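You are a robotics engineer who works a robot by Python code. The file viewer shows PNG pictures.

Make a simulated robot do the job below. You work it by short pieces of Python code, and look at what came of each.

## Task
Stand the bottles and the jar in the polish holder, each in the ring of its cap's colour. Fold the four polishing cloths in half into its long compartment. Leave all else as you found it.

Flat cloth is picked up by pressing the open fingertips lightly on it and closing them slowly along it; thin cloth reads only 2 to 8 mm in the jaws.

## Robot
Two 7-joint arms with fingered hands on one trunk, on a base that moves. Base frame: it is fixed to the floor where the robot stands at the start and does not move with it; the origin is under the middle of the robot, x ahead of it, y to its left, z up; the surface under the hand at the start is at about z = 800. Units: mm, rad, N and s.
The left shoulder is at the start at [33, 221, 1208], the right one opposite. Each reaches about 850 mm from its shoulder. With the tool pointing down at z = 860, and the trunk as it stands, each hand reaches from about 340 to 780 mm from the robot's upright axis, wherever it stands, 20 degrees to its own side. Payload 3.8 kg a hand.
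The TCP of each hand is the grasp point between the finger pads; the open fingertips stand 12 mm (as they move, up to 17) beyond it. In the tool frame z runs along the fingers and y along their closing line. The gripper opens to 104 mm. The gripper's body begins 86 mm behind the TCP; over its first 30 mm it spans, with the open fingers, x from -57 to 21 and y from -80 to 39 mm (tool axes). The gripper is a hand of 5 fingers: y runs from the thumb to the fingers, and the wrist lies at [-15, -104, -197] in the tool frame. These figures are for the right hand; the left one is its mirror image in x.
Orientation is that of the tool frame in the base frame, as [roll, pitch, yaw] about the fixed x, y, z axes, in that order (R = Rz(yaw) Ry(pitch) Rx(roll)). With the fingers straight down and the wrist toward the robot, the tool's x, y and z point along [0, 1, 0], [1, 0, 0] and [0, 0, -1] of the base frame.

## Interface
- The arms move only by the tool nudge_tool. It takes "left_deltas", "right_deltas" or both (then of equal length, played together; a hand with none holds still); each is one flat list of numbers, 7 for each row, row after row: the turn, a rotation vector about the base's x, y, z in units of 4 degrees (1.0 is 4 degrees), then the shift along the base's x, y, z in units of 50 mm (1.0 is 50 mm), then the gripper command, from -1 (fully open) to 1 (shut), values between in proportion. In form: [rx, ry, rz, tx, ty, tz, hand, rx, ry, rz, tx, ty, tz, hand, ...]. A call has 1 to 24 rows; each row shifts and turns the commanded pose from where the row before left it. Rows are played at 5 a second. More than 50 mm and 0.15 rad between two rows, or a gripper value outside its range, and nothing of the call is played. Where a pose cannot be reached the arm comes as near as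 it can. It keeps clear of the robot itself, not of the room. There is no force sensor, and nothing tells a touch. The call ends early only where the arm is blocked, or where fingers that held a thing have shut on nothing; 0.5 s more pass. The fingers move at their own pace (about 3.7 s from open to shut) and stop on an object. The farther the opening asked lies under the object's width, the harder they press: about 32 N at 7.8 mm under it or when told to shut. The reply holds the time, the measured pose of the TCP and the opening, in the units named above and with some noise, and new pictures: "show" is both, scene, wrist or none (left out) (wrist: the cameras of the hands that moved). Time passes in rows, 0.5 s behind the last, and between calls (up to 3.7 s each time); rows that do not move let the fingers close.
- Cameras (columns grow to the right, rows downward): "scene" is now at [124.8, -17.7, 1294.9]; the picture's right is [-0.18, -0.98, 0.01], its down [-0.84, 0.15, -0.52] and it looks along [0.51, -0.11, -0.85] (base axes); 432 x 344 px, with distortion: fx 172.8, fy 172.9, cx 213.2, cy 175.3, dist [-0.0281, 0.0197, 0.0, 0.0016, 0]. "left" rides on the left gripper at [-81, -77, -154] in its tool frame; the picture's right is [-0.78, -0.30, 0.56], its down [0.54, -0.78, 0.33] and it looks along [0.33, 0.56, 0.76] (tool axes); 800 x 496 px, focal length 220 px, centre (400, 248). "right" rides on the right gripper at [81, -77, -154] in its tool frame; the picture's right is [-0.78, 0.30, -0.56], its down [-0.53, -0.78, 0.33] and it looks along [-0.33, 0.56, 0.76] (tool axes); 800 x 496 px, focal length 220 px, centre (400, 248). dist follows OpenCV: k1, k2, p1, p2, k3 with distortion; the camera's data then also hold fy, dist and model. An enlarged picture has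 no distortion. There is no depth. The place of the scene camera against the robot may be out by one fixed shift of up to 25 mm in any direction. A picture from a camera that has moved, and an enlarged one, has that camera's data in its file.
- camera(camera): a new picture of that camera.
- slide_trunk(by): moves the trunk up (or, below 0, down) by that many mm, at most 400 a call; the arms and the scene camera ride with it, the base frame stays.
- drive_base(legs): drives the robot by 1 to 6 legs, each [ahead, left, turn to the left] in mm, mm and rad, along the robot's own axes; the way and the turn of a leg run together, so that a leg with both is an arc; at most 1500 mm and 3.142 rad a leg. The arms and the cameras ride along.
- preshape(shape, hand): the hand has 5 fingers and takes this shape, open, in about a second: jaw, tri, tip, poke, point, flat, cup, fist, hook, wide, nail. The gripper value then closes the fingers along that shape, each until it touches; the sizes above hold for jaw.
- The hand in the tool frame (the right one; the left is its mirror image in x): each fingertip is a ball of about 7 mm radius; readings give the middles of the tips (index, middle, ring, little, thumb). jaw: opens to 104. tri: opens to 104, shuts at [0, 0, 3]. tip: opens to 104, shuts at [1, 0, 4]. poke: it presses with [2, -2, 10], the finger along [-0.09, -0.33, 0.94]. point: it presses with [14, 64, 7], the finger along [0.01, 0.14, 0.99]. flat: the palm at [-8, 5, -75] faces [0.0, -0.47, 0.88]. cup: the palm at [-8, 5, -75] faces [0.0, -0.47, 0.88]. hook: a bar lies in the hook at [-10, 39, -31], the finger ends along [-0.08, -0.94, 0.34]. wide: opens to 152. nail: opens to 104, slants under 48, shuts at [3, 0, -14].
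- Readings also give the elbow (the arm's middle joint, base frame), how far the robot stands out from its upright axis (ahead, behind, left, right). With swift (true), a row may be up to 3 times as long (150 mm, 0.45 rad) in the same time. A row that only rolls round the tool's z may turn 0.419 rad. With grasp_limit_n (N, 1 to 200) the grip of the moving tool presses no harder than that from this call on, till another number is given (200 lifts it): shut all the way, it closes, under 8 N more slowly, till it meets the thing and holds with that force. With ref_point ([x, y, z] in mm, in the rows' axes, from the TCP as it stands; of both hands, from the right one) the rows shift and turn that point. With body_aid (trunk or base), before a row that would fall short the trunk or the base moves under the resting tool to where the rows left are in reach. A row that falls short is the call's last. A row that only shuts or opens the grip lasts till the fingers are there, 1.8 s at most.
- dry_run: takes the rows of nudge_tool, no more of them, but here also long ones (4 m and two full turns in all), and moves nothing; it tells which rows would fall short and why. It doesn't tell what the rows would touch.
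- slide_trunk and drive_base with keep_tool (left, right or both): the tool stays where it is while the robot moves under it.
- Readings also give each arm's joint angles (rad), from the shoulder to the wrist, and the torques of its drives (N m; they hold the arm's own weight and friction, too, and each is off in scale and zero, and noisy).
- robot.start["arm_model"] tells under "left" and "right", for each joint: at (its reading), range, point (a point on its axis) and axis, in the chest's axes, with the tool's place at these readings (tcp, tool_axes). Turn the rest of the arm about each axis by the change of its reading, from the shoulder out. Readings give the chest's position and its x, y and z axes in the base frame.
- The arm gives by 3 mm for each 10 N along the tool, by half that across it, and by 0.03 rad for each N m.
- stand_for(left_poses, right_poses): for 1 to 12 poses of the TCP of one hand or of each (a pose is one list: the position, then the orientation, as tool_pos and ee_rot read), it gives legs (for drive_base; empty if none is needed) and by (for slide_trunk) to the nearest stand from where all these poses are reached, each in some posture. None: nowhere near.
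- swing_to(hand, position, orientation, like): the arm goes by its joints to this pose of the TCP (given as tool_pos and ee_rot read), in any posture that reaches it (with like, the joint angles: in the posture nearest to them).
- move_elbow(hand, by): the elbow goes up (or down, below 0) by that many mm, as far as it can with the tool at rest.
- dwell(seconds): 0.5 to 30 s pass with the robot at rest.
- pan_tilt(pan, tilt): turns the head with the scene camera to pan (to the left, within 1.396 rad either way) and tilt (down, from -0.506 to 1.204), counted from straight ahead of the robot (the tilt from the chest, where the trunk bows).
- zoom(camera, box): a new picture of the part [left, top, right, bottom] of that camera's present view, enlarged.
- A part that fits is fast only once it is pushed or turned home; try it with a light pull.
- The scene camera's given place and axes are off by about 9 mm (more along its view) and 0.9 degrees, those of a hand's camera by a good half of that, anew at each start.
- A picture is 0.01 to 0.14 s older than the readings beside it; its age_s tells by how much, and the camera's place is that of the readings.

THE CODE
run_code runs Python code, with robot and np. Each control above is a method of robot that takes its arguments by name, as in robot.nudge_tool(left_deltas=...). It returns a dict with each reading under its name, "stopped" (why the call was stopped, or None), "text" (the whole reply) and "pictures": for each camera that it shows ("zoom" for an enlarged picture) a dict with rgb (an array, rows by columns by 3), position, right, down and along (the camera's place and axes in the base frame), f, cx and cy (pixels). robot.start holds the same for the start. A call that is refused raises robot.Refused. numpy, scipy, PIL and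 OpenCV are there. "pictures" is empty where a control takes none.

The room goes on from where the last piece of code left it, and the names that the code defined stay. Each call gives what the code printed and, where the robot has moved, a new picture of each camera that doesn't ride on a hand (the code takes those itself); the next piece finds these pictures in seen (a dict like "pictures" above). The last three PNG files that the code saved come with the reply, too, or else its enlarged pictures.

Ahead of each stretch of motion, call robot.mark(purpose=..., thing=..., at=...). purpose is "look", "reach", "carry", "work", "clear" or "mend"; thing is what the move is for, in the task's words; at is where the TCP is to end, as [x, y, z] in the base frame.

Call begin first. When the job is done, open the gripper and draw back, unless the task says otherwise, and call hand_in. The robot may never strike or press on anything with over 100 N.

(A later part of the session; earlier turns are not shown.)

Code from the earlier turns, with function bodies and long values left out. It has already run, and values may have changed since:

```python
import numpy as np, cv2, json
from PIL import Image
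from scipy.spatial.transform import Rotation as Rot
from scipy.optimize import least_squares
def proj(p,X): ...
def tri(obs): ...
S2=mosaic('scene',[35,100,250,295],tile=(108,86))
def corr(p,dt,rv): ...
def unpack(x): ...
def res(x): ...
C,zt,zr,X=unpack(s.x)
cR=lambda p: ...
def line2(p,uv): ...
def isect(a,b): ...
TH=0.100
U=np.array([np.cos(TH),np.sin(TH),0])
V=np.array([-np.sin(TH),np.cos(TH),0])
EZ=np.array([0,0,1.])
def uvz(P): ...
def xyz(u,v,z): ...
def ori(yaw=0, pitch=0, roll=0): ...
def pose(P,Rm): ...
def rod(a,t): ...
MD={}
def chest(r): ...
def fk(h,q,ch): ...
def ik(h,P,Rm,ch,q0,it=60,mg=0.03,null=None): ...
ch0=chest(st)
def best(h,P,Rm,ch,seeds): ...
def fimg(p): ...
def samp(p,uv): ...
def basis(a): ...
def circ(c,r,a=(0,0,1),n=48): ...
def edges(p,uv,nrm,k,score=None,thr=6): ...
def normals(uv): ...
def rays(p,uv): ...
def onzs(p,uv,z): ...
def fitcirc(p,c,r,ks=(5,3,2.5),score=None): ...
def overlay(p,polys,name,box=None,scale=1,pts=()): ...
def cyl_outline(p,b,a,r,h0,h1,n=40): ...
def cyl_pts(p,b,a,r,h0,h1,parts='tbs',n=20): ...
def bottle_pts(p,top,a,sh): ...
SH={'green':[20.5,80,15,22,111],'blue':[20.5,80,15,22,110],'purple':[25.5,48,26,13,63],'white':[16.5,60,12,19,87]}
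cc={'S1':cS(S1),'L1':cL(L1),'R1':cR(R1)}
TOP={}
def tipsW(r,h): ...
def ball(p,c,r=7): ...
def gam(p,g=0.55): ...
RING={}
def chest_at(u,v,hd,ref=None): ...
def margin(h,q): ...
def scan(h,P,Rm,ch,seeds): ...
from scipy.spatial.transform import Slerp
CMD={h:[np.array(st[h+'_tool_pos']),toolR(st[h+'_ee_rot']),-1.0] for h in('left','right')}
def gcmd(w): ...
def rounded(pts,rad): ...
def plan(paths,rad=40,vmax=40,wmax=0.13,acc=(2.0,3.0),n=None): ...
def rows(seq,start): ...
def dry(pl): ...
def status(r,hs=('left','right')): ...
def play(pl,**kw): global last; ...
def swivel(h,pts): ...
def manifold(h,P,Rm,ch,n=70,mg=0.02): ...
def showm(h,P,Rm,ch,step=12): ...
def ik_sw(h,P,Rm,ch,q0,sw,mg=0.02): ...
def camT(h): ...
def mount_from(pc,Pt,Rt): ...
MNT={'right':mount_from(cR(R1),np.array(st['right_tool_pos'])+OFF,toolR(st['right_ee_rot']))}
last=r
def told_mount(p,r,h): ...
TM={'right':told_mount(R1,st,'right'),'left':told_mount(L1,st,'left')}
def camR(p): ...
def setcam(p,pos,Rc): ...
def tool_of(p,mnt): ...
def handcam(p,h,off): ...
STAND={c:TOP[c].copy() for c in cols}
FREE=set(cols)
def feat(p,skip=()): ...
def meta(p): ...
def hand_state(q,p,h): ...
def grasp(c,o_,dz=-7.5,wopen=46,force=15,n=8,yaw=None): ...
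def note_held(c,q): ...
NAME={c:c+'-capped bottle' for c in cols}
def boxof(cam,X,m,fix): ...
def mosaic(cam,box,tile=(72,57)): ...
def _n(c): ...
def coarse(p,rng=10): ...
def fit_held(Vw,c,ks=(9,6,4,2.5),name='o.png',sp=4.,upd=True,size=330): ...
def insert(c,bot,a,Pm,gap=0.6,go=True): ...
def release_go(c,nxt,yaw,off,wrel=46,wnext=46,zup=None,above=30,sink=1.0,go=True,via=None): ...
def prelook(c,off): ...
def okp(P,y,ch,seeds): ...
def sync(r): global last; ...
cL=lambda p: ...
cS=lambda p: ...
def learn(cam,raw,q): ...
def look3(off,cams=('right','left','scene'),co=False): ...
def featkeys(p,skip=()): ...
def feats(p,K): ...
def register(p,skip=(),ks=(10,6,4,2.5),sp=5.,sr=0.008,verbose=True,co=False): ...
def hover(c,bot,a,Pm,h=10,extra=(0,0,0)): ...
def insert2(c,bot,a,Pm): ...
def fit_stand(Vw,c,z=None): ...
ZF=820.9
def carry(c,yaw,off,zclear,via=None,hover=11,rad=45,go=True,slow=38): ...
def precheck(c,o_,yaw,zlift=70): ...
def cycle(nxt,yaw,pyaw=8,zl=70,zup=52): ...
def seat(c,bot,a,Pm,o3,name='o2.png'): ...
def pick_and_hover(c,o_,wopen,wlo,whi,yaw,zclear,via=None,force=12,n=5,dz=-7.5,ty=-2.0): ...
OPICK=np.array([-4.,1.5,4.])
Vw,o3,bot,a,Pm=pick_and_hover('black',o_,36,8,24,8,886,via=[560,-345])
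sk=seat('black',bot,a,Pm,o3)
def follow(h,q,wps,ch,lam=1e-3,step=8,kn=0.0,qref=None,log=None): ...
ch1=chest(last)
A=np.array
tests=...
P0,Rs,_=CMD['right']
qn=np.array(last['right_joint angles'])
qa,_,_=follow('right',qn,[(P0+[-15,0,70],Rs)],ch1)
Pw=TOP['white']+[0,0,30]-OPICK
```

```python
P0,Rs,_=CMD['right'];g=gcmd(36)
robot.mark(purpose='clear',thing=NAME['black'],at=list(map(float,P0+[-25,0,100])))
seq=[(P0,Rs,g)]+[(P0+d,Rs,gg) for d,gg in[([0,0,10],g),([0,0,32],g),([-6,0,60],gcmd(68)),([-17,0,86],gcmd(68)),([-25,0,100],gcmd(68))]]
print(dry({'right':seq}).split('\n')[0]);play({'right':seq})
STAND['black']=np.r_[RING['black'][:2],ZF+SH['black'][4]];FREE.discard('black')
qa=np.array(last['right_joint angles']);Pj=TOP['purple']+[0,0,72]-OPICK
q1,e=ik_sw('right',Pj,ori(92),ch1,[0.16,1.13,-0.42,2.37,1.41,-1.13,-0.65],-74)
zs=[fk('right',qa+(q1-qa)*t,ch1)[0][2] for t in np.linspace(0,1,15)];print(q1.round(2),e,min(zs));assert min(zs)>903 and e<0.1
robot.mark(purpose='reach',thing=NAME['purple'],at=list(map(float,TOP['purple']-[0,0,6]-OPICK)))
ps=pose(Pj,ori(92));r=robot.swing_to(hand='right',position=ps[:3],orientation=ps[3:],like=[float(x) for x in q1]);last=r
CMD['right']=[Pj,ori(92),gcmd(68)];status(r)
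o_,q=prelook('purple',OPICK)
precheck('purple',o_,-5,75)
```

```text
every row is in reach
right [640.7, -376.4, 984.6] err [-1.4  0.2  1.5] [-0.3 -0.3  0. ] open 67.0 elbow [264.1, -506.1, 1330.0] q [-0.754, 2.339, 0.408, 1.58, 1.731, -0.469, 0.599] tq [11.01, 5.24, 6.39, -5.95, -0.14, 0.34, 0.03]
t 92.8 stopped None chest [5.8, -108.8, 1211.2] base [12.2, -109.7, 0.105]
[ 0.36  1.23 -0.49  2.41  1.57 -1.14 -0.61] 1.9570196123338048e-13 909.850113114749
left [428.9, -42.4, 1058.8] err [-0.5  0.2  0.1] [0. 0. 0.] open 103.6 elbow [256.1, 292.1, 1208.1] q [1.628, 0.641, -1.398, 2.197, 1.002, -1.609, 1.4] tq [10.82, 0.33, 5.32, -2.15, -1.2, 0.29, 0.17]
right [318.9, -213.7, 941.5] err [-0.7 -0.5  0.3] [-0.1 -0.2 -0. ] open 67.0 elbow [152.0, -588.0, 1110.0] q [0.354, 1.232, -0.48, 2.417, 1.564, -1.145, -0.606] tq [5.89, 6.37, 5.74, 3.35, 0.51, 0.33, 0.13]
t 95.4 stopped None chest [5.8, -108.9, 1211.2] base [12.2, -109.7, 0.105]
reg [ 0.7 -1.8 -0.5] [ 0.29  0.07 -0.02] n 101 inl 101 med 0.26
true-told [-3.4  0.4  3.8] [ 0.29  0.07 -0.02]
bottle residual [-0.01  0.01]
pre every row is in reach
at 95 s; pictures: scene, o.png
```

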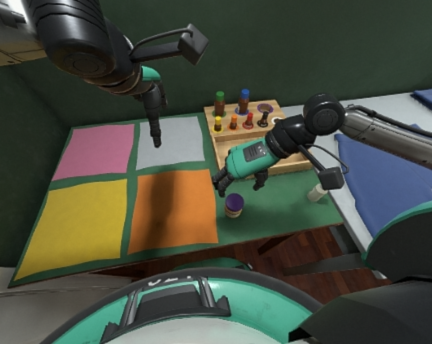

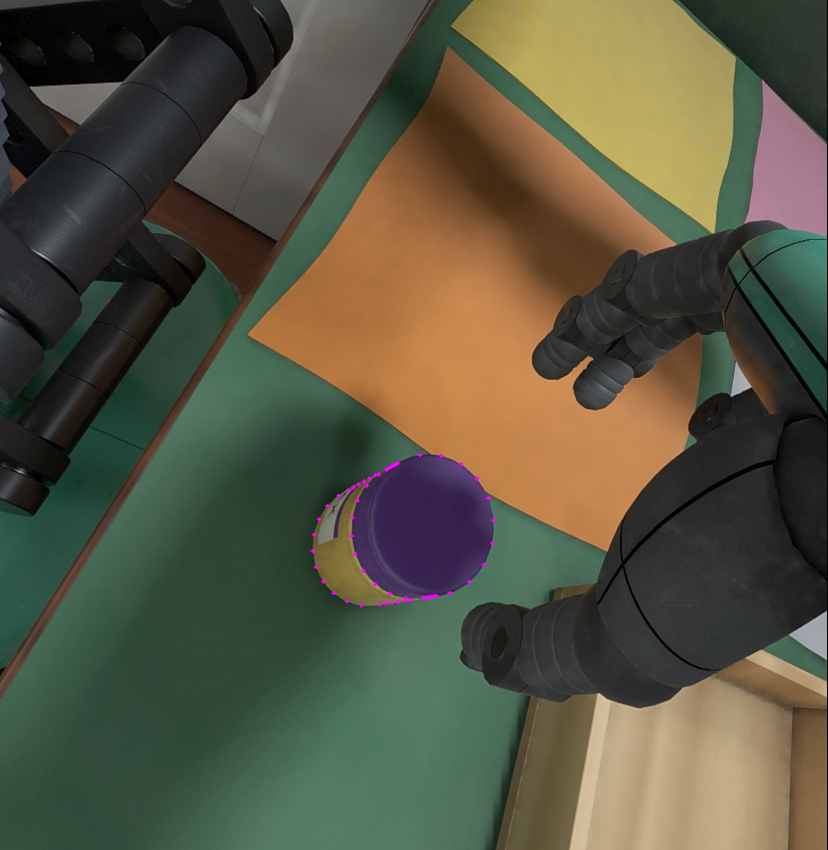

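```python
OPL=np.array([-9.5,1.5,6.5])
Vw,o3,bot,a,Pm=pick_and_hover('purple',o_,66,40,56,-4,920,force=15,n=7,dz=-6,ty=-1.0)
```

```text
pre every row is in reach
right [319.6, -212.9, 863.2] err [-0.2 -0.2  0.1] [-0.1 -0.1 -0.1] open 43.4 elbow [141.1, -580.1, 1082.8] q [0.244, 1.166, -0.602, 2.309, 1.398, -1.033, -0.714] tq [5.16, 6.89, 5.72, 5.39, 0.37, 0.23, 0.07]
t 98.9 stopped None chest [5.9, -108.8, 1211.2] base [12.3, -109.7, 0.105]
[[8.5, 27.7, 4.0], [-9.3, 27.7, 3.9], [-25.2, -7.4, -60.1], [-36.0, -8.0, -65.2], [-0.9, -31.1, 3.1]]
20 every row is in reach
right [759.1, -413.5, 901.6] err [-1.1  0.3 -0.2] [-0.1 -0.  -0.1] open 42.8 elbow [327.9, -420.2, 1108.8] q [1.18, 0.492, -0.641, 0.656, 0.702, -0.988, 0.15] tq [14.93, 4.09, 3.74, 8.14, -0.11, 0.64, 0.15]
t 103.4 stopped None chest [6.1, -108.9, 1211.2] base [12.2, -109.7, 0.105]
reg [-0.6  1.8 -1.1] [-0.53 -0.58  0.63] n 191 inl 151 med 0.56
true-told [-7.6  2.7  6.9] [-0.53 -0.58  0.63]
reg [0.2 0.1 0.2] [ 0.    0.04 -0.01] n 294 inl 291 med 0.31
reg [-0.5 -1.4 -0.9] [ 0.03 -0.08  0.09] n 297 inl 297 med 0.25
  right cap inl 30 body inl 28;  left cap inl 34 body inl 30;  scene cap inl 40 body inl 42;
foot - ring [0.08 1.69 8.76] lean deg [ 0.1  -0.12] top in hand [ 0.  -1.8 -5. ]
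at 103 s; pictures: scene, o.png
```

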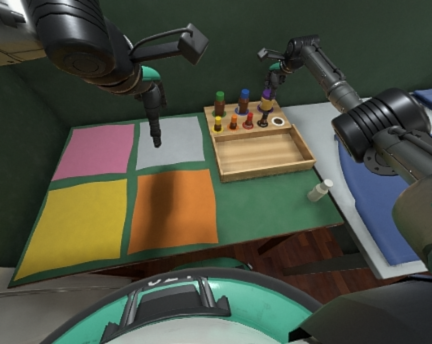

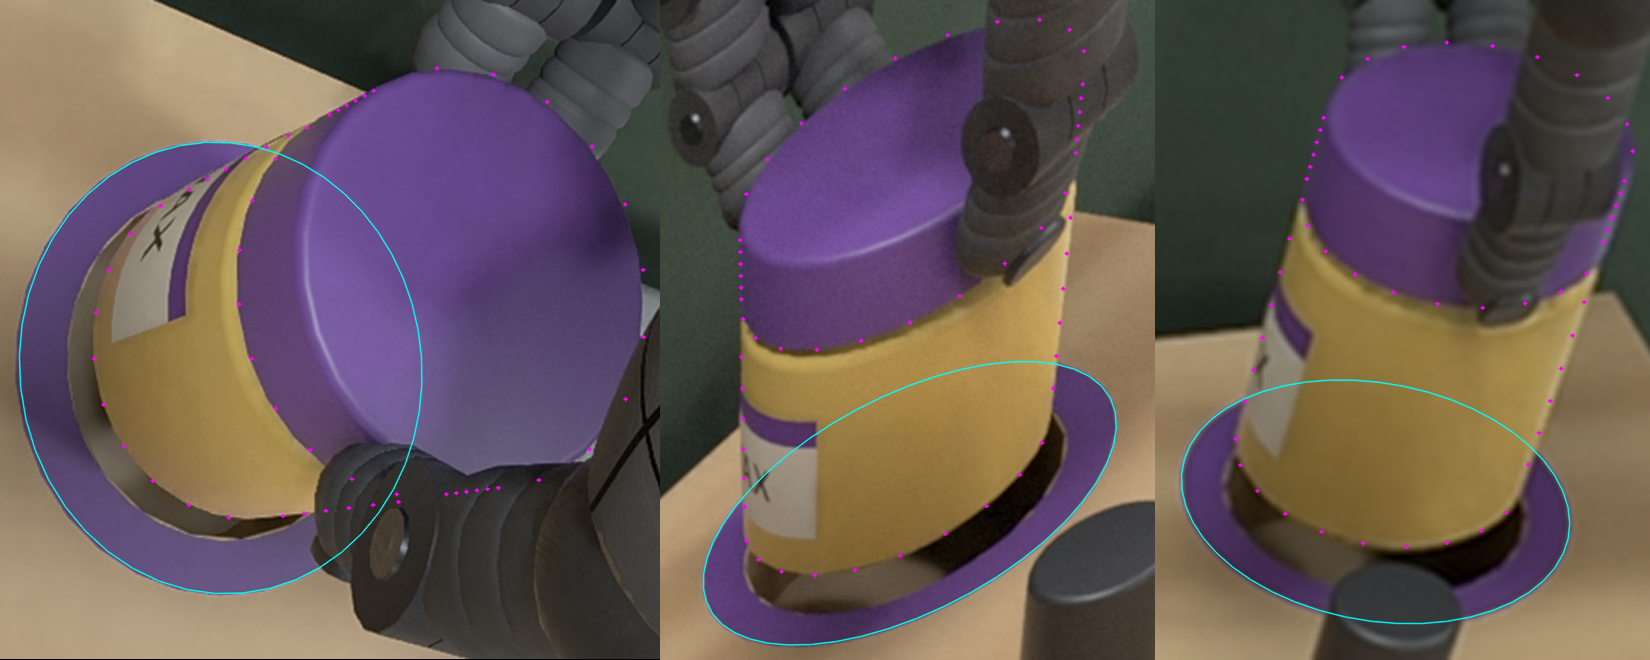

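```python
d_=np.array([0,0.3,0]);sk=seat('purple',bot-d_,a,Pm-d_,o3);print(sk)
P0,Rs,_=CMD['right'];qn=np.array(last['right_joint angles']);Pw=TOP['white']+[0,0,30]-OPICK
for y in(30,45,60):
    q1,w,_=follow('right',qn,[(P0+[0,0,75],Rs),(Pw+[0,0,18],ori(y)),(Pw,ori(y))],ch1);Pr=np.r_[RING['white'][:2]+[9,0],898]
    q2,w2,_=follow('right',q1,[(Pw-[0,0,38],ori(y)),(Pw+[0,0,32],ori(y)),(Pr+[0,0,60],ori(5)),(Pr,ori(5))],ch1);print('white',y,q1.round(2),round(w,1),q2.round(2),round(w2,1),cycle('white',y,zup=75))
```

```text
every row is in reach [-0.2 -1.3  0. ]
right [759.3, -415.1, 871.4] err [-0.7  0.  -0.2] [ 0.   0.1 -0.1] open 42.6 elbow [329.9, -410.1, 1104.1] q [1.171, 0.454, -0.637, 0.56, 0.703, -0.906, 0.113] tq [15.18, 3.27, 3.04, 7.7, 0.0, 0.67, 0.05]
t 105.5 stopped None chest [6.1, -109.0, 1211.2] base [12.2, -109.7, 0.105]
reg [-1.4 -0.2 -0.6] [-0.37 -0.42  0.71] n 164 inl 133 med 0.52
true-told [-6.8  2.3  7.4] [-0.37 -0.42  0.71]
reg [ 0.1 -0.   0. ] [ 0.01  0.   -0.  ] n 296 inl 291 med 0.31
reg [ 0.3  0.3 -0.4] [-0.04  0.   -0.  ] n 296 inl 296 med 0.27
  right cap inl 30 body inl 5;  left cap inl 28 body inl 17;  scene cap inl 42 body inl 18;
foot - ring [ -0.57   0.33 -21.28] lean deg [ 1.41 -0.5 ] top in hand [ 0.  -1.7 -5. ]
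0
white 30 [ 0.81  2.2  -1.33  2.32  2.09 -0.31 -0.66] 0.1 [ 0.78  0.81 -0.48  1.27  0.85 -1.08  0.12] 0.1 every row is in reach
white 45 [ 0.82  2.14 -1.31  2.22  2.38 -0.5  -1.14] 0.1 [-1.07  2.35  0.44  1.27  1.99 -0.31  0.3 ] 0.0 every row is in reach
white 60 [ 0.7   2.09 -1.2   2.13  2.54 -0.66 -1.46] 0.1 [-1.02  2.43  0.3   1.27  2.24 -0.25  0.16] 0.0 every row is in reach
at 105 s; pictures: scene, o2.png
```

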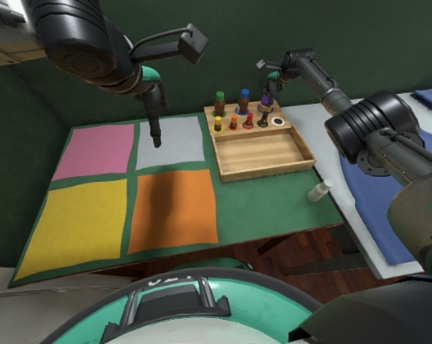

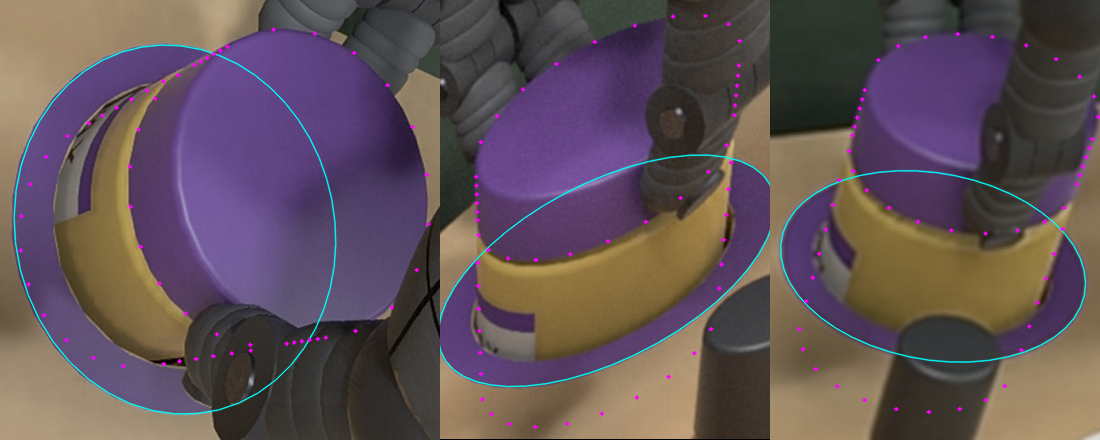

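```python
for y in(15,20,25,30,35,40,75,90):
  for via in (None,[480,-470]):
    lg=[];w_=[(P0+[0,0,72],Rs)]+([(np.r_[via,945],ori(y*0.8))] if via else [])+[(Pw+[0,0,18],ori(y)),(Pw,ori(y))]
    q1,w,_=follow('right',qn,w_,ch1,log=lg);Pr=np.r_[RING['white'][:2]+[9,0],898]
    q2,w2,_=follow('right',q1,[(Pw-[0,0,38],ori(y)),(Pw+[0,0,32],ori(y)),(Pr+[0,0,60],ori(5)),(Pr,ori(5))],ch1,log=lg)
    print(y,via,q1.round(2),round(w,1),q2.round(2),round(w2,1),'joint travel',np.abs(np.diff([l[0] for l in lg],axis=0)).sum().round(1))
```

```text
15 None [ 0.55  2.28 -1.19  2.42  1.07 -0.11  0.64] 0.1 [-1.06  2.36  0.42  1.27  2.02 -0.3   0.28] 0.0 joint travel 19.2
15 [480, -470] [ 0.6   2.27 -1.22  2.42  1.17 -0.14  0.52] 0.1 [-1.09  2.32  0.5   1.27  1.91 -0.34  0.33] 0.0 joint travel 20.0
20 None [ 0.57  2.27 -1.2   2.39  1.77 -0.11 -0.14] 0.1 [ 0.81  0.84 -0.54  1.27  0.88 -1.06  0.14] 0.1 joint travel 22.8
20 [480, -470] [ 0.56  2.27 -1.19  2.39  1.78 -0.1  -0.15] 0.1 [ 0.8   0.84 -0.53  1.27  0.88 -1.06  0.14] 0.1 joint travel 22.4
25 None [ 0.74  2.22 -1.3   2.36  1.95 -0.23 -0.44] 0.1 [ 0.79  0.82 -0.5   1.27  0.86 -1.07  0.13] 0.1 joint travel 21.5
25 [480, -470] [ 0.71  2.23 -1.28  2.36  2.   -0.22 -0.47] 0.1 [-1.08  2.33  0.47  1.27  1.94 -0.33  0.32] 0.0 joint travel 19.8
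30 None [ 0.81  2.2  -1.33  2.32  2.09 -0.31 -0.66] 0.1 [ 0.78  0.81 -0.48  1.27  0.85 -1.08  0.12] 0.1 joint travel 21.5
30 [480, -470] [ 0.76  2.2  -1.3   2.32  2.15 -0.29 -0.71] 0.1 [-1.05  2.38  0.38  1.27  2.08 -0.29  0.25] 0.0 joint travel 18.9
35 None [ 0.84  2.18 -1.34  2.29  2.2  -0.38 -0.84] 0.1 [-1.1   2.31  0.52  1.27  1.88 -0.35  0.35] 0.1 joint travel 21.1
35 [480, -470] [ 0.78  2.19 -1.3   2.29  2.27 -0.35 -0.9 ] 0.1 [-1.03  2.42  0.32  1.27  2.21 -0.25  0.18] 0.0 joint travel 19.0
40 None [ 0.84  2.16 -1.33  2.26  2.3  -0.44 -1.  ] 0.1 [-1.08  2.33  0.48  1.27  1.93 -0.33  0.33] 0.0 joint travel 20.8
40 [480, -470] [ 0.77  2.17 -1.29  2.26  2.38 -0.41 -1.06] 0.1 [-1.01  2.45  0.27  1.27  2.33 -0.23  0.1 ] 0.0 joint travel 19.2
75 None [-0.61  0.9   0.8   2.04  1.72 -1.55 -1.19] 0.1 [-1.04  2.4   0.35  1.27  2.13 -0.27  0.22] 0.1 joint travel 18.5
75 [480, -470] [-0.59  0.89  0.79  2.04  1.71 -1.56 -1.19] 0.1 [-1.03  2.41  0.33  1.27  2.17 -0.26  0.2 ] 0.0 joint travel 18.5
90 None [-0.54  1.    0.71  1.96  1.79 -1.65 -1.39] 0.1 [-1.01  2.46  0.25  1.27  2.37 -0.22  0.07] 0.1 joint travel 18.5
90 [480, -470] [-0.52  0.98  0.7   1.96  1.78 -1.67 -1.39] 0.1 [ 0.81  0.84 -0.55  1.27  0.89 -1.05  0.15] 0.1 joint travel 18.8
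at 105 s; pictures: none, as the robot has not moved
```

```python
for y in(70,80,90):
  lg=[];w_=[(P0+[0,0,72],Rs),(Pw+[0,0,18],ori(y)),(Pw,ori(y))]
  q1,w,_=follow('right',qn,w_,ch1,log=lg);print(y,q1.round(2))
  for via,f in (([450,-470],0.1),([450,-470],0.6),([450,-470],0.9),([450,-420],0.35),([450,-520],0.35)):
    lg=[];q2,w2,_=follow('right',q1,[(Pw-[0,0,38],ori(y)),(Pw+[0,0,32],ori(y)),(np.r_[via,Pw[2]+32],ori(y+(5-y)*f)),(Pr+[0,0,60],ori(5)),(Pr,ori(5))],ch1,log=lg)
    print('    ',via,f,q2.round(2),round(w2,1),'joint travel',np.abs(np.diff([l[0] for l in lg],axis=0)).sum().round(1))
```

```text
70 [-0.64  0.87  0.83  2.06  1.7  -1.51 -1.12]
     [450, -470] 0.1 [-1.02  2.45  0.27  1.27  2.32 -0.23  0.11] 0.0 joint travel 8.3
     [450, -470] 0.6 [-1.09  2.32  0.51  1.27  1.9  -0.35  0.34] 0.1 joint travel 8.7
     [450, -470] 0.9 [-1.12  2.29  0.57  1.27  1.83 -0.37  0.36] 0.0 joint travel 10.1
     [450, -420] 0.35 [-1.07  2.35  0.44  1.27  1.99 -0.31  0.3 ] 0.0 joint travel 8.3
     [450, -520] 0.35 [-1.04  2.39  0.37  1.27  2.11 -0.28  0.24] 0.1 joint travel 8.2
80 [-0.59  0.94  0.77  2.01  1.75 -1.58 -1.26]
     [450, -470] 0.1 [-1.    2.5   0.21  1.27  2.52 -0.21 -0.04] 0.0 joint travel 8.6
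     [450, -470] 0.6 [-1.08  2.33  0.47  1.27  1.94 -0.33  0.32] 0.1 joint travel 8.9
     [450, -470] 0.9 [-1.11  2.29  0.56  1.27  1.84 -0.37  0.36] 0.0 joint travel 10.5
     [450, -420] 0.35 [-1.04  2.39  0.37  1.27  2.11 -0.28  0.24] 0.1 joint travel 8.4
     [450, -520] 0.35 [-1.02  2.43  0.3   1.27  2.24 -0.25  0.15] 0.1 joint travel 8.4
90 [-0.54  1.    0.71  1.96  1.79 -1.65 -1.39]
     [450, -470] 0.1 [-0.99  2.53  0.15  1.27  2.72 -0.19 -0.19] 0.1 joint travel 9.1
     [450, -470] 0.6 [-1.06  2.35  0.43  1.27  2.   -0.31  0.3 ] 0.0 joint travel 9.2
     [450, -470] 0.9 [ 0.79  0.82 -0.5   1.27  0.86 -1.07  0.13] 0.1 joint travel 10.4
     [450, -420] 0.35 [-1.02  2.44  0.29  1.27  2.27 -0.24  0.14] 0.1 joint travel 8.8
     [450, -520] 0.35 [-1.01  2.47  0.25  1.27  2.39 -0.22  0.06] 0.0 joint travel 8.8
at 105 s; pictures: none, as the robot has not moved
```

```python
OPICK=np.array([-3.5,2.5,4.8])
release_go('purple','white',70,OPICK,wrel=64,wnext=41,sink=0,above=30,zup=CMD['right'][0][2]+72)
raw=mosaic('right',[190,110,500,420],tile=(267,165));q=handcam(raw,'right',OPICK)
Sx=mosaic('scene',[205,90,345,215]);qs=register(cS(Sx),skip=('white',),ks=(6,4,2.5))
# the white bottle anew, from the start pictures and the present scene picture
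c='white';Vs={'S1':cc['S1'],'R1':cc['R1'],'now':qs};x=np.r_[TOP[c],SH[c][0],SH[c][2]]
mk=lambda x:(x[:3],(0,0,1),[x[3],SH[c][1],x[4],SH[c][3],x[2]-810.2])
for k in(5,3):
    E={}
    for v,p in Vs.items():
        uv,nr,lb=bottle_pts(p,*mk(x));E[v]=edges(p,uv,nr,k,thr=5)+(nr,)
    x=least_squares(lambda x:np.concatenate([((E[v][0]-bottle_pts(p,*mk(x))[0])*E[v][2]).sum(1)[E[v][1]] for v,p in Vs.items()]),x,loss='cauchy',f_scale=.7).x
print(TOP[c],x.round(1));TOP[c]=x[:3].copy();STAND[c]=x[:3].copy();SH[c]=mk(x)[2]
o_,q=prelook('white',OPICK)
```

```text
15 every row is in reach
right [759.3, -415.0, 871.8] err [-0.7  0.1  0.2] [ 0.   0.1 -0.1] open 64.6 elbow [329.9, -410.1, 1104.1] q [1.171, 0.454, -0.637, 0.56, 0.703, -0.908, 0.113] tq [14.44, 3.26, 2.59, 7.16, -0.06, 0.49, 0.09]
t 107.0 stopped None chest [6.0, -108.8, 1211.2] base [12.2, -109.7, 0.105]
right [342.0, -477.5, 924.3] err [-1.1  0.8 -0.5] [ 0.  -0.1 -0.1] open 40.2 elbow [48.9, -599.0, 1308.9] q [0.646, 2.054, -1.129, 2.072, 2.567, -0.778, -1.611] tq [2.89, 11.43, 5.61, -1.33, 0.52, -0.02, 0.09]
t 110.5 stopped None chest [6.2, -108.8, 1209.9] base [12.2, -109.7, 0.105]
reg [-0.2 -0.1  0.4] [0.02 0.01 0.  ] n 297 inl 297 med 0.27
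[ 339.55062655 -475.79047852  899.58636177] [ 339.6 -475.8  899.4   17.    12.5]
reg [-0.6 -3.  -2.4] [ 0.62 -0.17  0.63] n 120 inl 116 med 0.18
true-told [-4.2  2.3  3.2] [ 0.62 -0.17  0.63]
bottle residual [0.07 0.04]
at 111 s; pictures: scene, o.png
```

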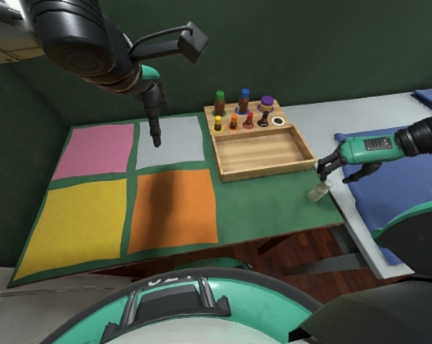

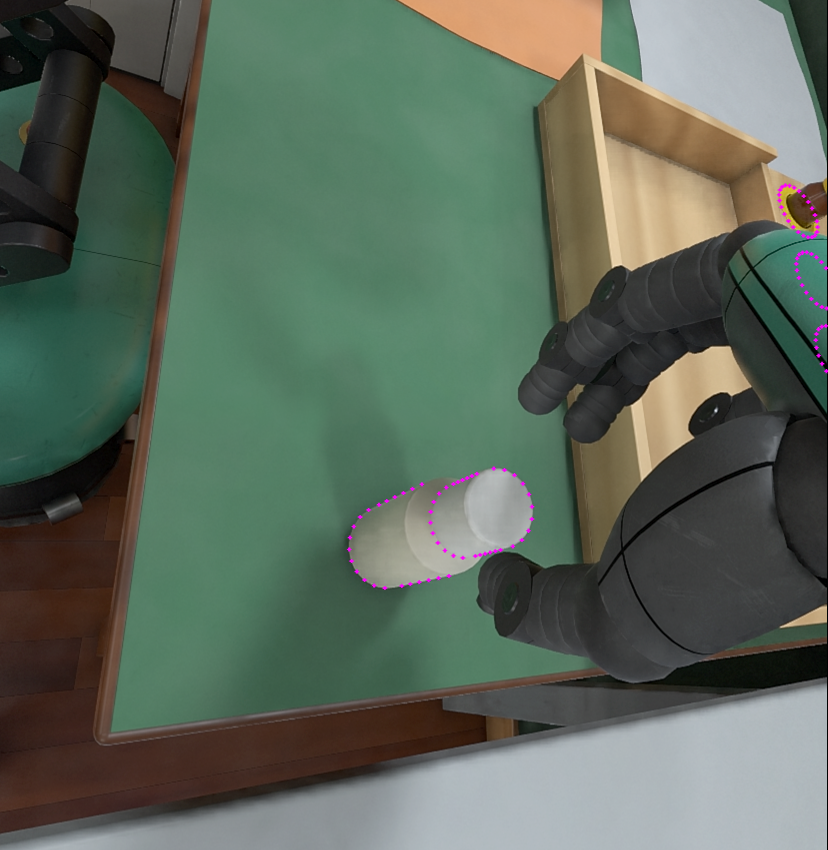

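```python
SH['white']=[16.8,60,12.5,23.5,89.2]
OPL=np.array([-9.2,-0.5,4.5])
Vw,o3,bot,a,Pm=pick_and_hover('white',o_,40,12,28,6,882,force=13)
```

```text
pre every row is in reach
right [343.4, -479.5, 889.3] err [-1.1  0.3  0. ] [ 0.  -0.1 -0.1] open 14.6 elbow [61.8, -605.9, 1289.0] q [0.625, 1.974, -1.178, 2.023, 2.538, -0.728, -1.644] tq [2.83, 11.53, 5.78, -0.49, 0.51, -0.12, 0.11]
t 113.5 stopped None chest [5.9, -108.8, 1209.9] base [12.2, -109.7, 0.105]
[[8.6, 15.2, 5.4], [-8.5, 15.7, 4.2], [-24.5, -6.2, -60.4], [-35.1, -8.2, -66.9], [-0.2, -17.1, 3.1]]
14 every row is in reach
right [675.0, -442.9, 929.3] err [-1.1  0.9  0.3] [ 0.1 -0.2  0.1] open 16.0 elbow [253.1, -516.9, 1082.9] q [0.878, 0.86, -0.552, 1.279, 0.937, -1.127, 0.126] tq [11.3, 7.84, 7.02, 6.41, -0.13, 0.6, 0.12]
t 116.8 stopped None chest [6.2, -108.9, 1209.6] base [12.3, -109.7, 0.105]
reg [2.9 4.8 1.9] [-0.51  0.3   0.59] n 281 inl 253 med 0.53
true-told [-6.4  3.8  6.6] [-0.51  0.3   0.59]
reg [ 0.   0.1 -0.4] [-0.04 -0.01  0.01] n 289 inl 288 med 0.32
reg [ 0.1 -0.  -0. ] [ 0.01 -0.01 -0.  ] n 286 inl 286 med 0.26
  right cap inl 42 body inl 38;  left cap inl 12 body inl 28;  scene cap inl 37 body inl 43;
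foot - ring [ 1.88  3.55 11.15] lean deg [ 1.99 -0.  ] top in hand [-1.9  0.7 -6.8]
at 117 s; pictures: scene, o.png
```

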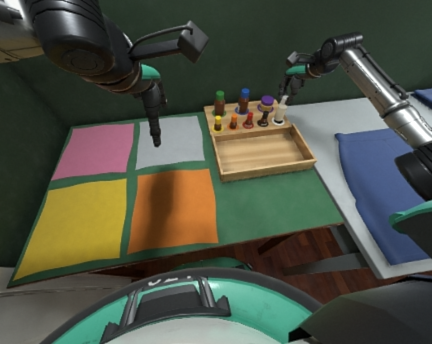

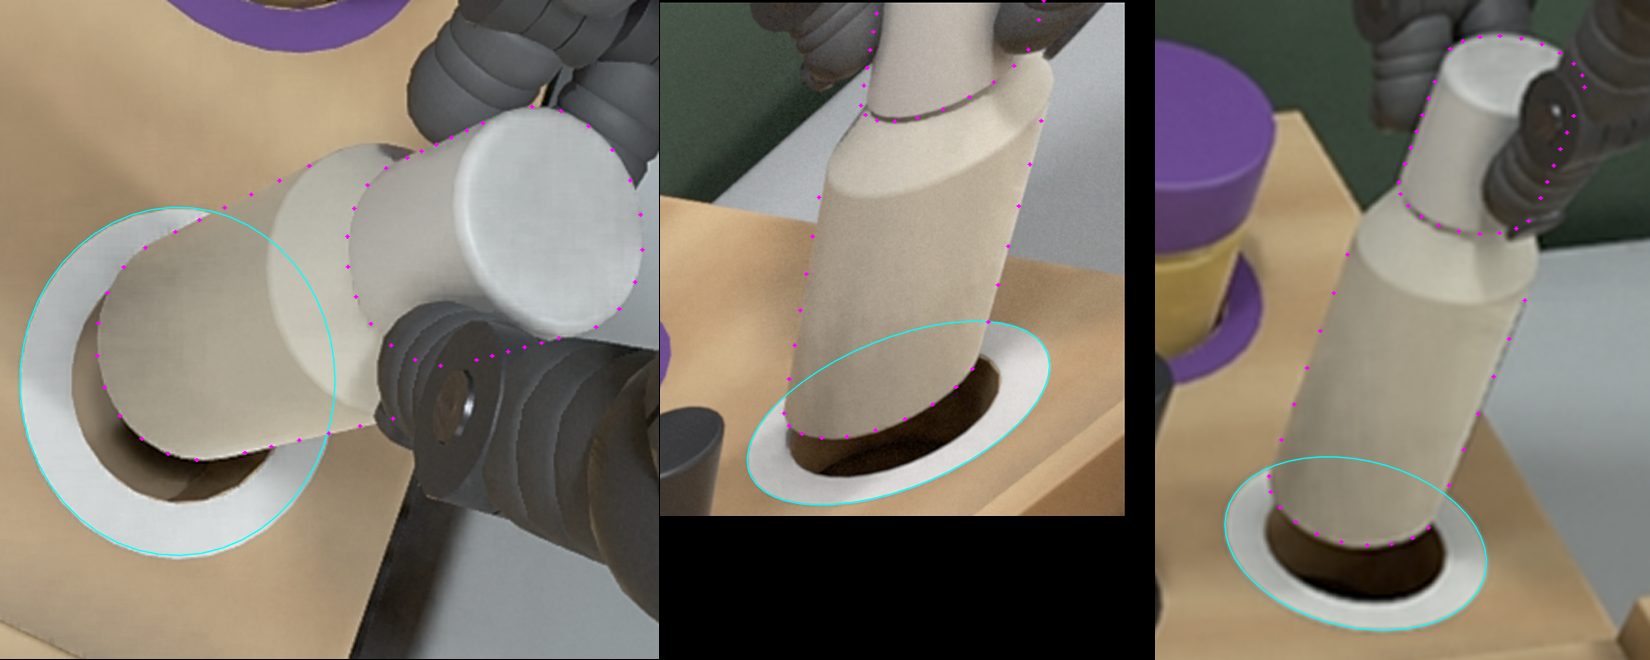

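```python
d_=np.array([-0.3,0,0]);sk=seat('white',bot-d_,a,Pm-d_,o3);print(sk)
# compartment corners from the start pictures
K={'inFL_floor':{'S1':(171,312),'L1':(588,581),'R1':(823,266)},'inFR_floor':{'S1':(564,229),'L1':(1118,175),'R1':(1251,557)},
'inNL_top':{'S1':(245,479),'L1':(805,785),'R1':(610,385)},'inFL_top':{'S1':(154,284),'L1':(570,563),'R1':(829,218)},'inNR_top':{'S1':(732,362),'R1':(1241,735)},'inFR_top':{'S1':(577,194),'L1':(1142,115),'R1':(1277,534)}}
for k,o in K.items():
    X_,r_=tri([(cc[v],*uv) for v,uv in o.items()]);print(k,uvz(X_).round(1),np.round(r_,1))
```

```text
every row is in reach [-5.  -3.6  0. ]
right [670.3, -446.8, 896.5] err [-0.7  0.6  0. ] [-0.2  0.1  0.1] open 16.0 elbow [240.1, -520.9, 1071.0] q [0.789, 0.873, -0.545, 1.297, 0.92, -1.026, 0.134] tq [11.73, 7.76, 6.92, 5.88, -0.13, 0.64, 0.05]
t 118.8 stopped None chest [6.2, -108.9, 1209.6] base [12.2, -109.7, 0.105]
reg [-0.6  0.1  0.3] [-0.45  0.18  0.57] n 267 inl 241 med 0.52
true-told [-6.8  3.6  7.1] [-0.45  0.18  0.57]
reg [-0.   0.1  0.1] [-0.01  0.   -0.  ] n 292 inl 288 med 0.33
reg [-0.  -0.3  0.6] [0.04 0.03 0.  ] n 285 inl 285 med 0.27
  right cap inl 43 body inl 24;  left cap inl 24 body inl 18;  scene cap inl 34 body inl 16;
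foot - ring [ -0.9    0.16 -20.98] lean deg [ 0.28 -0.27] top in hand [-1.9  0.7 -6.9]
0
inFL_floor [ 554.2 -242.4  832.2] [4.7 4.9 2.1]
inFR_floor [ 564.9 -541.3  822.4] [1.2 0.9 0.8]
inNL_top [ 399.2 -233.6  857.5] [0.5 1.6 1.2]
inFL_top [ 564.3 -236.8  849.3] [1.4 1.1 0.4]
inNR_top [ 403.6 -546.2  852.7] [0.5 0.5]
inFR_top [ 566.7 -541.   850.9] [0.8 0.5 1.3]
at 119 s; pictures: scene, o2.png
```

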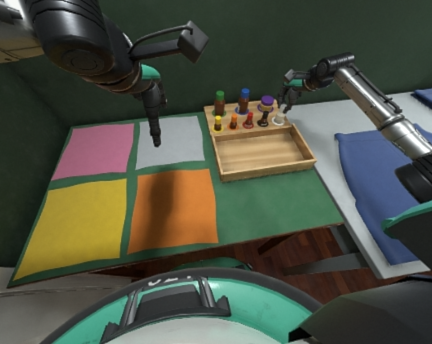

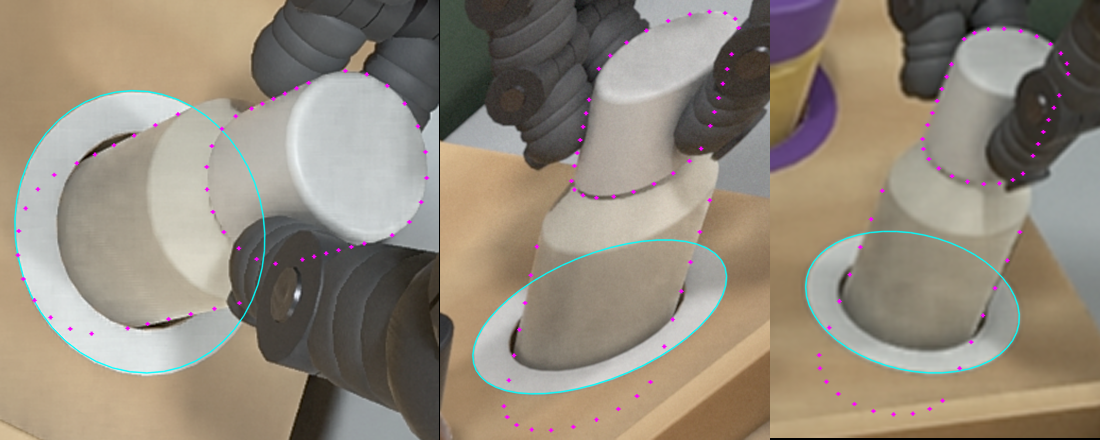

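```python
STAND['white']=np.r_[RING['white'][:2],ZF+SH['white'][4]];FREE.discard('white')
Sn=register(cS(mosaic('scene',[0,85,345,295],tile=(108,86))),ks=(6,4,2.5))
def topview(p,u0=170,u1=790,v0=-580,v1=370,z=810.3,s=1.5):
    uu,vv=np.meshgrid(np.arange(u1,u0,-1/s),np.arange(v1,v0,-1/s),indexing='ij')
    X=uu[...,None]*U+vv[...,None]*V+z*EZ;uv=proj(p,X.reshape(-1,3)).reshape(*uu.shape,2).astype(np.float32)
    front=(X-p['position'])@p['along']>20;uv[~front]=-10
    return cv2.remap(p['rgb'],uv[...,0],uv[...,1],cv2.INTER_LINEAR),(u1,v1,s)
def grid(im,fr,step=50):
    im=im.copy();u1,v1,s=fr
    for u in range(0,900,step):
        y=int(round((u1-u)*s))
        if 0<=y<im.shape[0]: im[y,::3]=255;cv2.putText(im,str(u),(2,y-2),0,0.4,(255,255,255),1)
    for v in range(-700,500,step):
        x=int(round((v1-v)*s))
        if 0<=x<im.shape[1]: im[::3,x]=255;cv2.putText(im,str(v),(x+2,12),0,0.4,(255,255,255),1)
    return im
T0,fr=topview(cS0:=corr(S2,C[0,:3],C[0,3:]));T1,_=topview(Sn)
Image.fromarray(grid(T1,fr)).save('o.png')
def cmask(im,name):
    h,s_,v=[x.astype(int) for x in cv2.split(cv2.cvtColor(cv2.GaussianBlur(im,(0,0),1),cv2.COLOR_RGB2HSV))]
    return {'orange':(h>5)&(h<19)&(s_>150)&(v>40),'yellow':(h>=19)&(h<36)&(s_>150)&(v>40),'pink':(h>150)&(s_>70)&(v>60),'grey':(s_<45)&(v>95)}[name]
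def outline(im,fr,name,seed):
    m=cv2.morphologyEx(cmask(im,name).astype(np.uint8),cv2.MORPH_OPEN,np.ones((2,2),np.uint8));n,lb=cv2.connectedComponents(m)
    u1,v1,s=fr;k=lb[int((u1-seed[0])*s),int((v1-seed[1])*s)];assert k>0
    c=max(cv2.findContours((lb==k).astype(np.uint8),cv2.RETR_EXTERNAL,cv2.CHAIN_APPROX_NONE)[0],key=len)[:,0].astype(float)
    return np.stack([u1-c[:,1]/s,v1-c[:,0]/s],1)
def corners(o):
    c=o.mean(0);return {k:o[np.argmax((o-c)@np.array(d))] for k,d in dict(FL=(1,1),FR=(1,-1),NR=(-1,-1),NL=(-1,1)).items()}
CL={}
for n,seed in dict(orange=(330,-100),grey=(560,-130),yellow=(330,200),pink=(600,200)).items():
    CL[n]=outline(T1,fr,n,seed);print(n,{k:v.round(0).tolist() for k,v in corners(CL[n]).items()},'start',{k:v.round(0).tolist() for k,v in corners(outline(T0,fr,n,seed)).items()})
raw=mosaic('left',[330,30,720,400],tile=(160,99));Ln=register(cL(raw),ks=(6,4,2.5))
tw=tipsW(last,'left')
b=proj(Sn,tw);overlay(gam(Sn),[ball(Sn,t) for t in tw],'o2.png',box=(b[:,0].min()-40,b[:,1].min()-40,b[:,0].max()+60,b[:,1].max()+40),scale=4);print('box',int(b[:,0].min()-40),int(b[:,1].min()-40))
b=proj(Ln,tw);overlay(gam(Ln),[ball(Ln,t) for t in tw],'o3.png',box=(b[:,0].min()-60,b[:,1].min()-80,b[:,0].max()+120,b[:,1].max()+120),scale=1);print('box',int(b[:,0].min()-60),int(b[:,1].min()-80))
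```

```text
reg [-0.6 -0.5  1.1] [0.03 0.05 0.03] n 291 inl 291 med 0.32
orange {'FL': [463.0, 47.0], 'FR': [452.0, -196.0], 'NR': [205.0, -181.0], 'NL': [218.0, 63.0]} start {'FL': [465.0, 45.0], 'FR': [451.0, -197.0], 'NR': [207.0, -181.0], 'NL': [219.0, 61.0]}
grey {'FL': [740.0, 53.0], 'FR': [740.0, -191.0], 'NR': [493.0, -189.0], 'NL': [492.0, 57.0]} start {'FL': [740.0, 53.0], 'FR': [741.0, -191.0], 'NR': [493.0, -189.0], 'NL': [492.0, 55.0]}
yellow {'FL': [455.0, 326.0], 'FR': [458.0, 84.0], 'NR': [213.0, 83.0], 'NL': [209.0, 326.0]} start {'FL': [455.0, 325.0], 'FR': [459.0, 83.0], 'NR': [214.0, 81.0], 'NL': [211.0, 323.0]}
pink {'FL': [743.0, 321.0], 'FR': [733.0, 79.0], 'NR': [488.0, 89.0], 'NL': [496.0, 332.0]} start {'FL': [743.0, 321.0], 'FR': [735.0, 79.0], 'NR': [489.0, 88.0], 'NL': [496.0, 330.0]}
reg [-0.1 -0.1  0. ] [ 0.01 -0.01  0.01] n 290 inl 286 med 0.32
box 516 15
box -4 955
at 119 s; pictures: o.png, o2.png, o3.png
```

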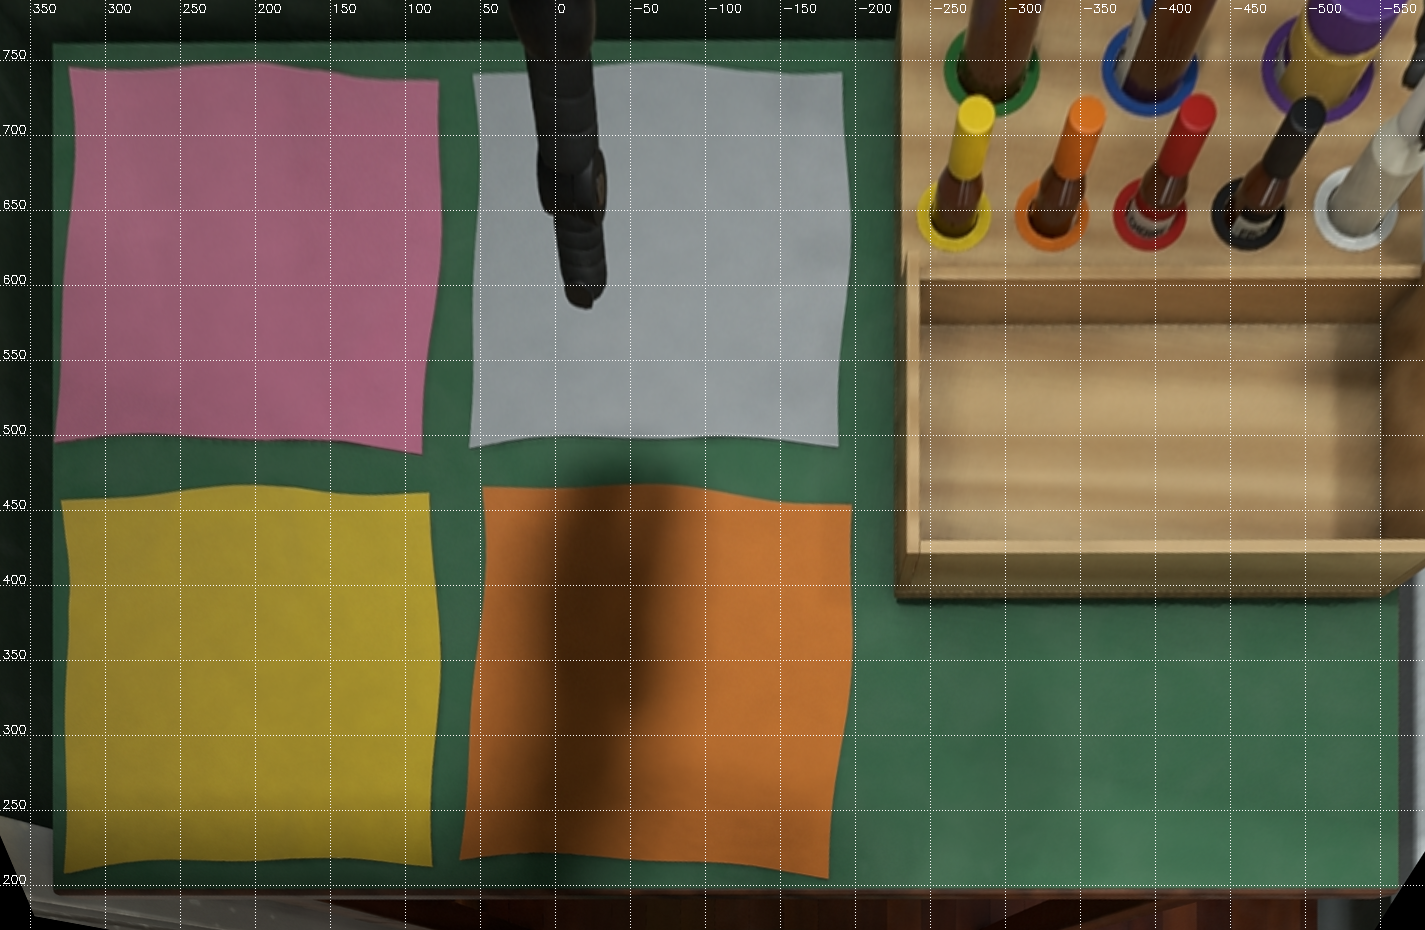

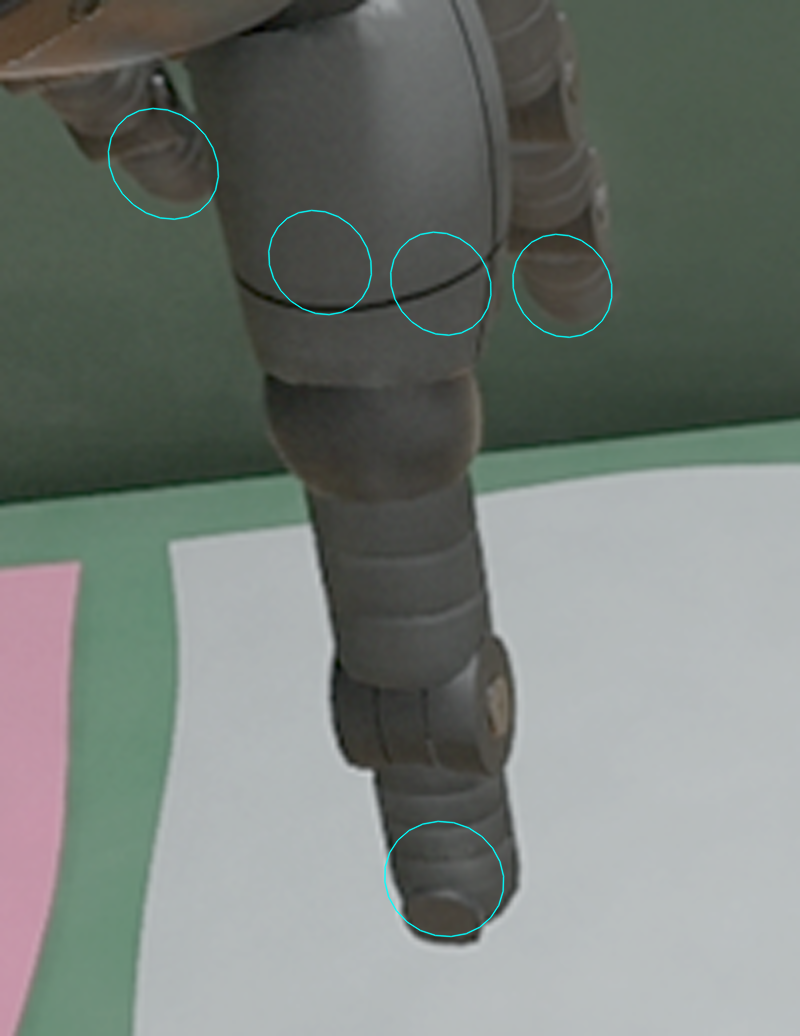

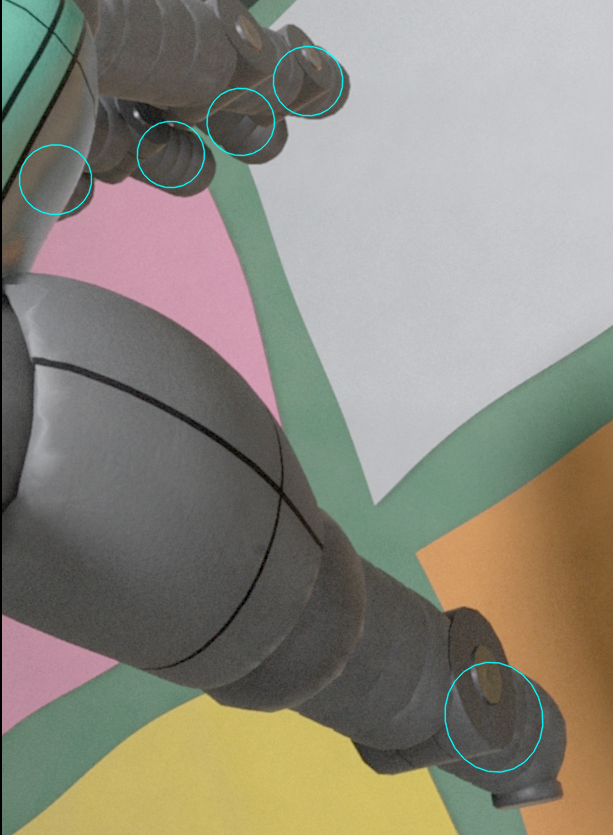

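```python
ds=[]
for i,(a_,b_) in {0:((566,279),(317,85)),4:((455,876),(515,735))}.items():
    X_,r_=tri([(Sn,516+a_[0]/4,15+a_[1]/4),(Ln,b_[0],955+b_[1])]);ds.append(X_-tw[i]);print((X_-tw[i]).round(1),np.round(r_,1))
OFFL=np.mean(ds,0)
Pt,Rt=tool_of(raw,TM['left']);MNT['left']=mount_from(Ln,Pt+OFFL,Rt);print(OFFL,MNT['left'][0])
TD=np.degrees(TH)
def HO(h,extra=0,pitch=0,y=10,r=6): s=1 if h=='right' else -1;return ori(TD+s*y+extra,pitch,s*r)
qL=np.array(last['left_joint angles']);qRn=np.array(last['right_joint angles'])
def evalseq(h,q,w,ch):
    lg=[];q2,wr,_=follow(h,q,w,ch,log=lg,step=15);Q=np.array([l[0] for l in lg]);E=uvz(np.array([l[1][3] for l in lg]));rg=MD[h]['rng']
    mg=np.minimum(Q-rg[:,0],rg[:,1]-Q).min(0);return q2,f'miss {wr:.0f} margin {mg.min():.2f}(j{mg.argmin()+1}) elbow v {E[:,1].min():.0f}..{E[:,1].max():.0f} z {E[:,2].min():.0f}..{E[:,2].max():.0f} end {q2.round(2)}'
def clothseq(h,u,v,sg):
    O=HO(h);vv=-390+sg*100
    return [(xyz(u,v+sg*100,860),O),(xyz(u,v+sg*100,817),O),(xyz(u+(415-u)*.5,v+sg*100,910),O),(xyz(415,v+sg*100-40,990),O),(xyz(415,vv,990),O),(xyz(425,vv,935),O),(xyz(535,vv,850),O),(xyz(500,vv,950),O)]
for (u,v,hd) in [(0,-110,.1),(0,-170,.1),(0,-230,.1),(-40,-200,.1),(-40,-250,.1)]:
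    ch=chest_at(u,v,hd);print('base',u,v,hd)
    for h,q0,sg in(('left',qL,1),('right',qRn,-1)):
        q_=q0
        for n,(cu,cv) in dict(orange=(337,-70),grey=(620,-70)).items():
            q_,s=evalseq(h,q_,clothseq(h,cu,cv,sg),ch);print('  ',h,n,s)
```

```text
[-5.  -2.7  3.9] [0.7 0.7]
[-3.5 -3.3  3.4] [0.6 0.6]
[-4.25787215 -3.01574637  3.62561057] [ -79.54686612  -70.50239922 -152.54616568]
base 0 -110 0.1
   left orange miss 0 margin 0.02(j4) elbow v 55..381 z 1120..1202 end [ 1.5  -0.01 -1.59  1.39  0.82 -1.25  1.38]
   left grey miss 0 margin 0.17(j4) elbow v 54..351 z 1123..1191 end [ 1.52 -0.01 -1.61  1.39  0.84 -1.24  1.39]
   right orange miss 0 margin 0.10(j4) elbow v -592..-496 z 983..1078 end [ 0.23  1.02  0.03  1.8   1.15 -1.22  0.05]
   right grey miss 0 margin 0.13(j4) elbow v -576..-379 z 984..1059 end [ 0.26  0.83  0.14  1.8   1.01 -1.37 -0.03]
base 0 -170 0.1
   left orange miss 0 margin 0.00(j4) elbow v 58..341 z 1118..1203 end [ 1.49  0.19 -1.58  1.6   0.81 -1.26  1.37]
   left grey miss 0 margin 0.14(j4) elbow v 57..323 z 1123..1196 end [ 1.52  0.19 -1.61  1.6   0.83 -1.24  1.39]
   right orange miss 0 margin 0.13(j4) elbow v -633..-499 z 958..1071 end [ 0.29  0.88 -0.03  1.92  0.97 -1.32  0.17]
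   right grey miss 0 margin 0.13(j4) elbow v -610..-396 z 971..1029 end [ 0.3   0.68  0.09  1.92  0.85 -1.46  0.06]
base 0 -230 0.1
   left orange miss 1 margin 0.00(j4) elbow v 55..286 z 1114..1204 end [ 1.46  0.39 -1.55  1.76  0.8  -1.25  1.33]
   left grey miss 0 margin 0.14(j4) elbow v 55..280 z 1118..1201 end [ 1.48  0.39 -1.57  1.76  0.81 -1.24  1.34]
   right orange miss 0 margin 0.13(j4) elbow v -677..-504 z 945..1071 end [ 0.36  0.76 -0.13  2.    0.82 -1.4   0.28]
   right grey miss 0 margin 0.13(j4) elbow v -642..-411 z 964..1023 end [ 0.34  0.58 -0.02  2.    0.71 -1.51  0.16]
base -40 -200 0.1
   left orange miss 0 margin 0.09(j4) elbow v 37..311 z 1119..1203 end [ 1.49  0.25 -1.56  1.52  0.85 -1.18  1.26]
   left grey miss 0 margin 0.28(j4) elbow v 37..293 z 1119..1194 end [ 1.5   0.25 -1.57  1.52  0.86 -1.18  1.26]
   right orange miss 0 margin 0.28(j4) elbow v -663..-498 z 955..1071 end [ 0.51  0.81 -0.22  1.8   0.9  -1.32  0.21]
   right grey miss 0 margin 0.25(j6) elbow v -626..-378 z 984..1050 end [ 0.47  0.67 -0.1   1.8   0.8  -1.42  0.12]
base -40 -250 0.1
   left orange miss 0 margin 0.08(j4) elbow v 33..265 z 1118..1203 end [ 1.48  0.41 -1.54  1.64  0.85 -1.17  1.22]
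   left grey miss 0 margin 0.28(j4) elbow v 33..256 z 1117..1197 end [ 1.48  0.41 -1.54  1.64  0.85 -1.17  1.22]
   right orange miss 0 margin 0.26(j6) elbow v -691..-504 z 951..1071 end [ 0.54  0.71 -0.29  1.85  0.79 -1.38  0.3 ]
   right grey miss 0 margin 0.16(j2) elbow v -655..-379 z 978..1080 end [ 0.5   0.59 -0.18  1.85  0.7  -1.46  0.21]
at 119 s; pictures: none, as the robot has not moved
```

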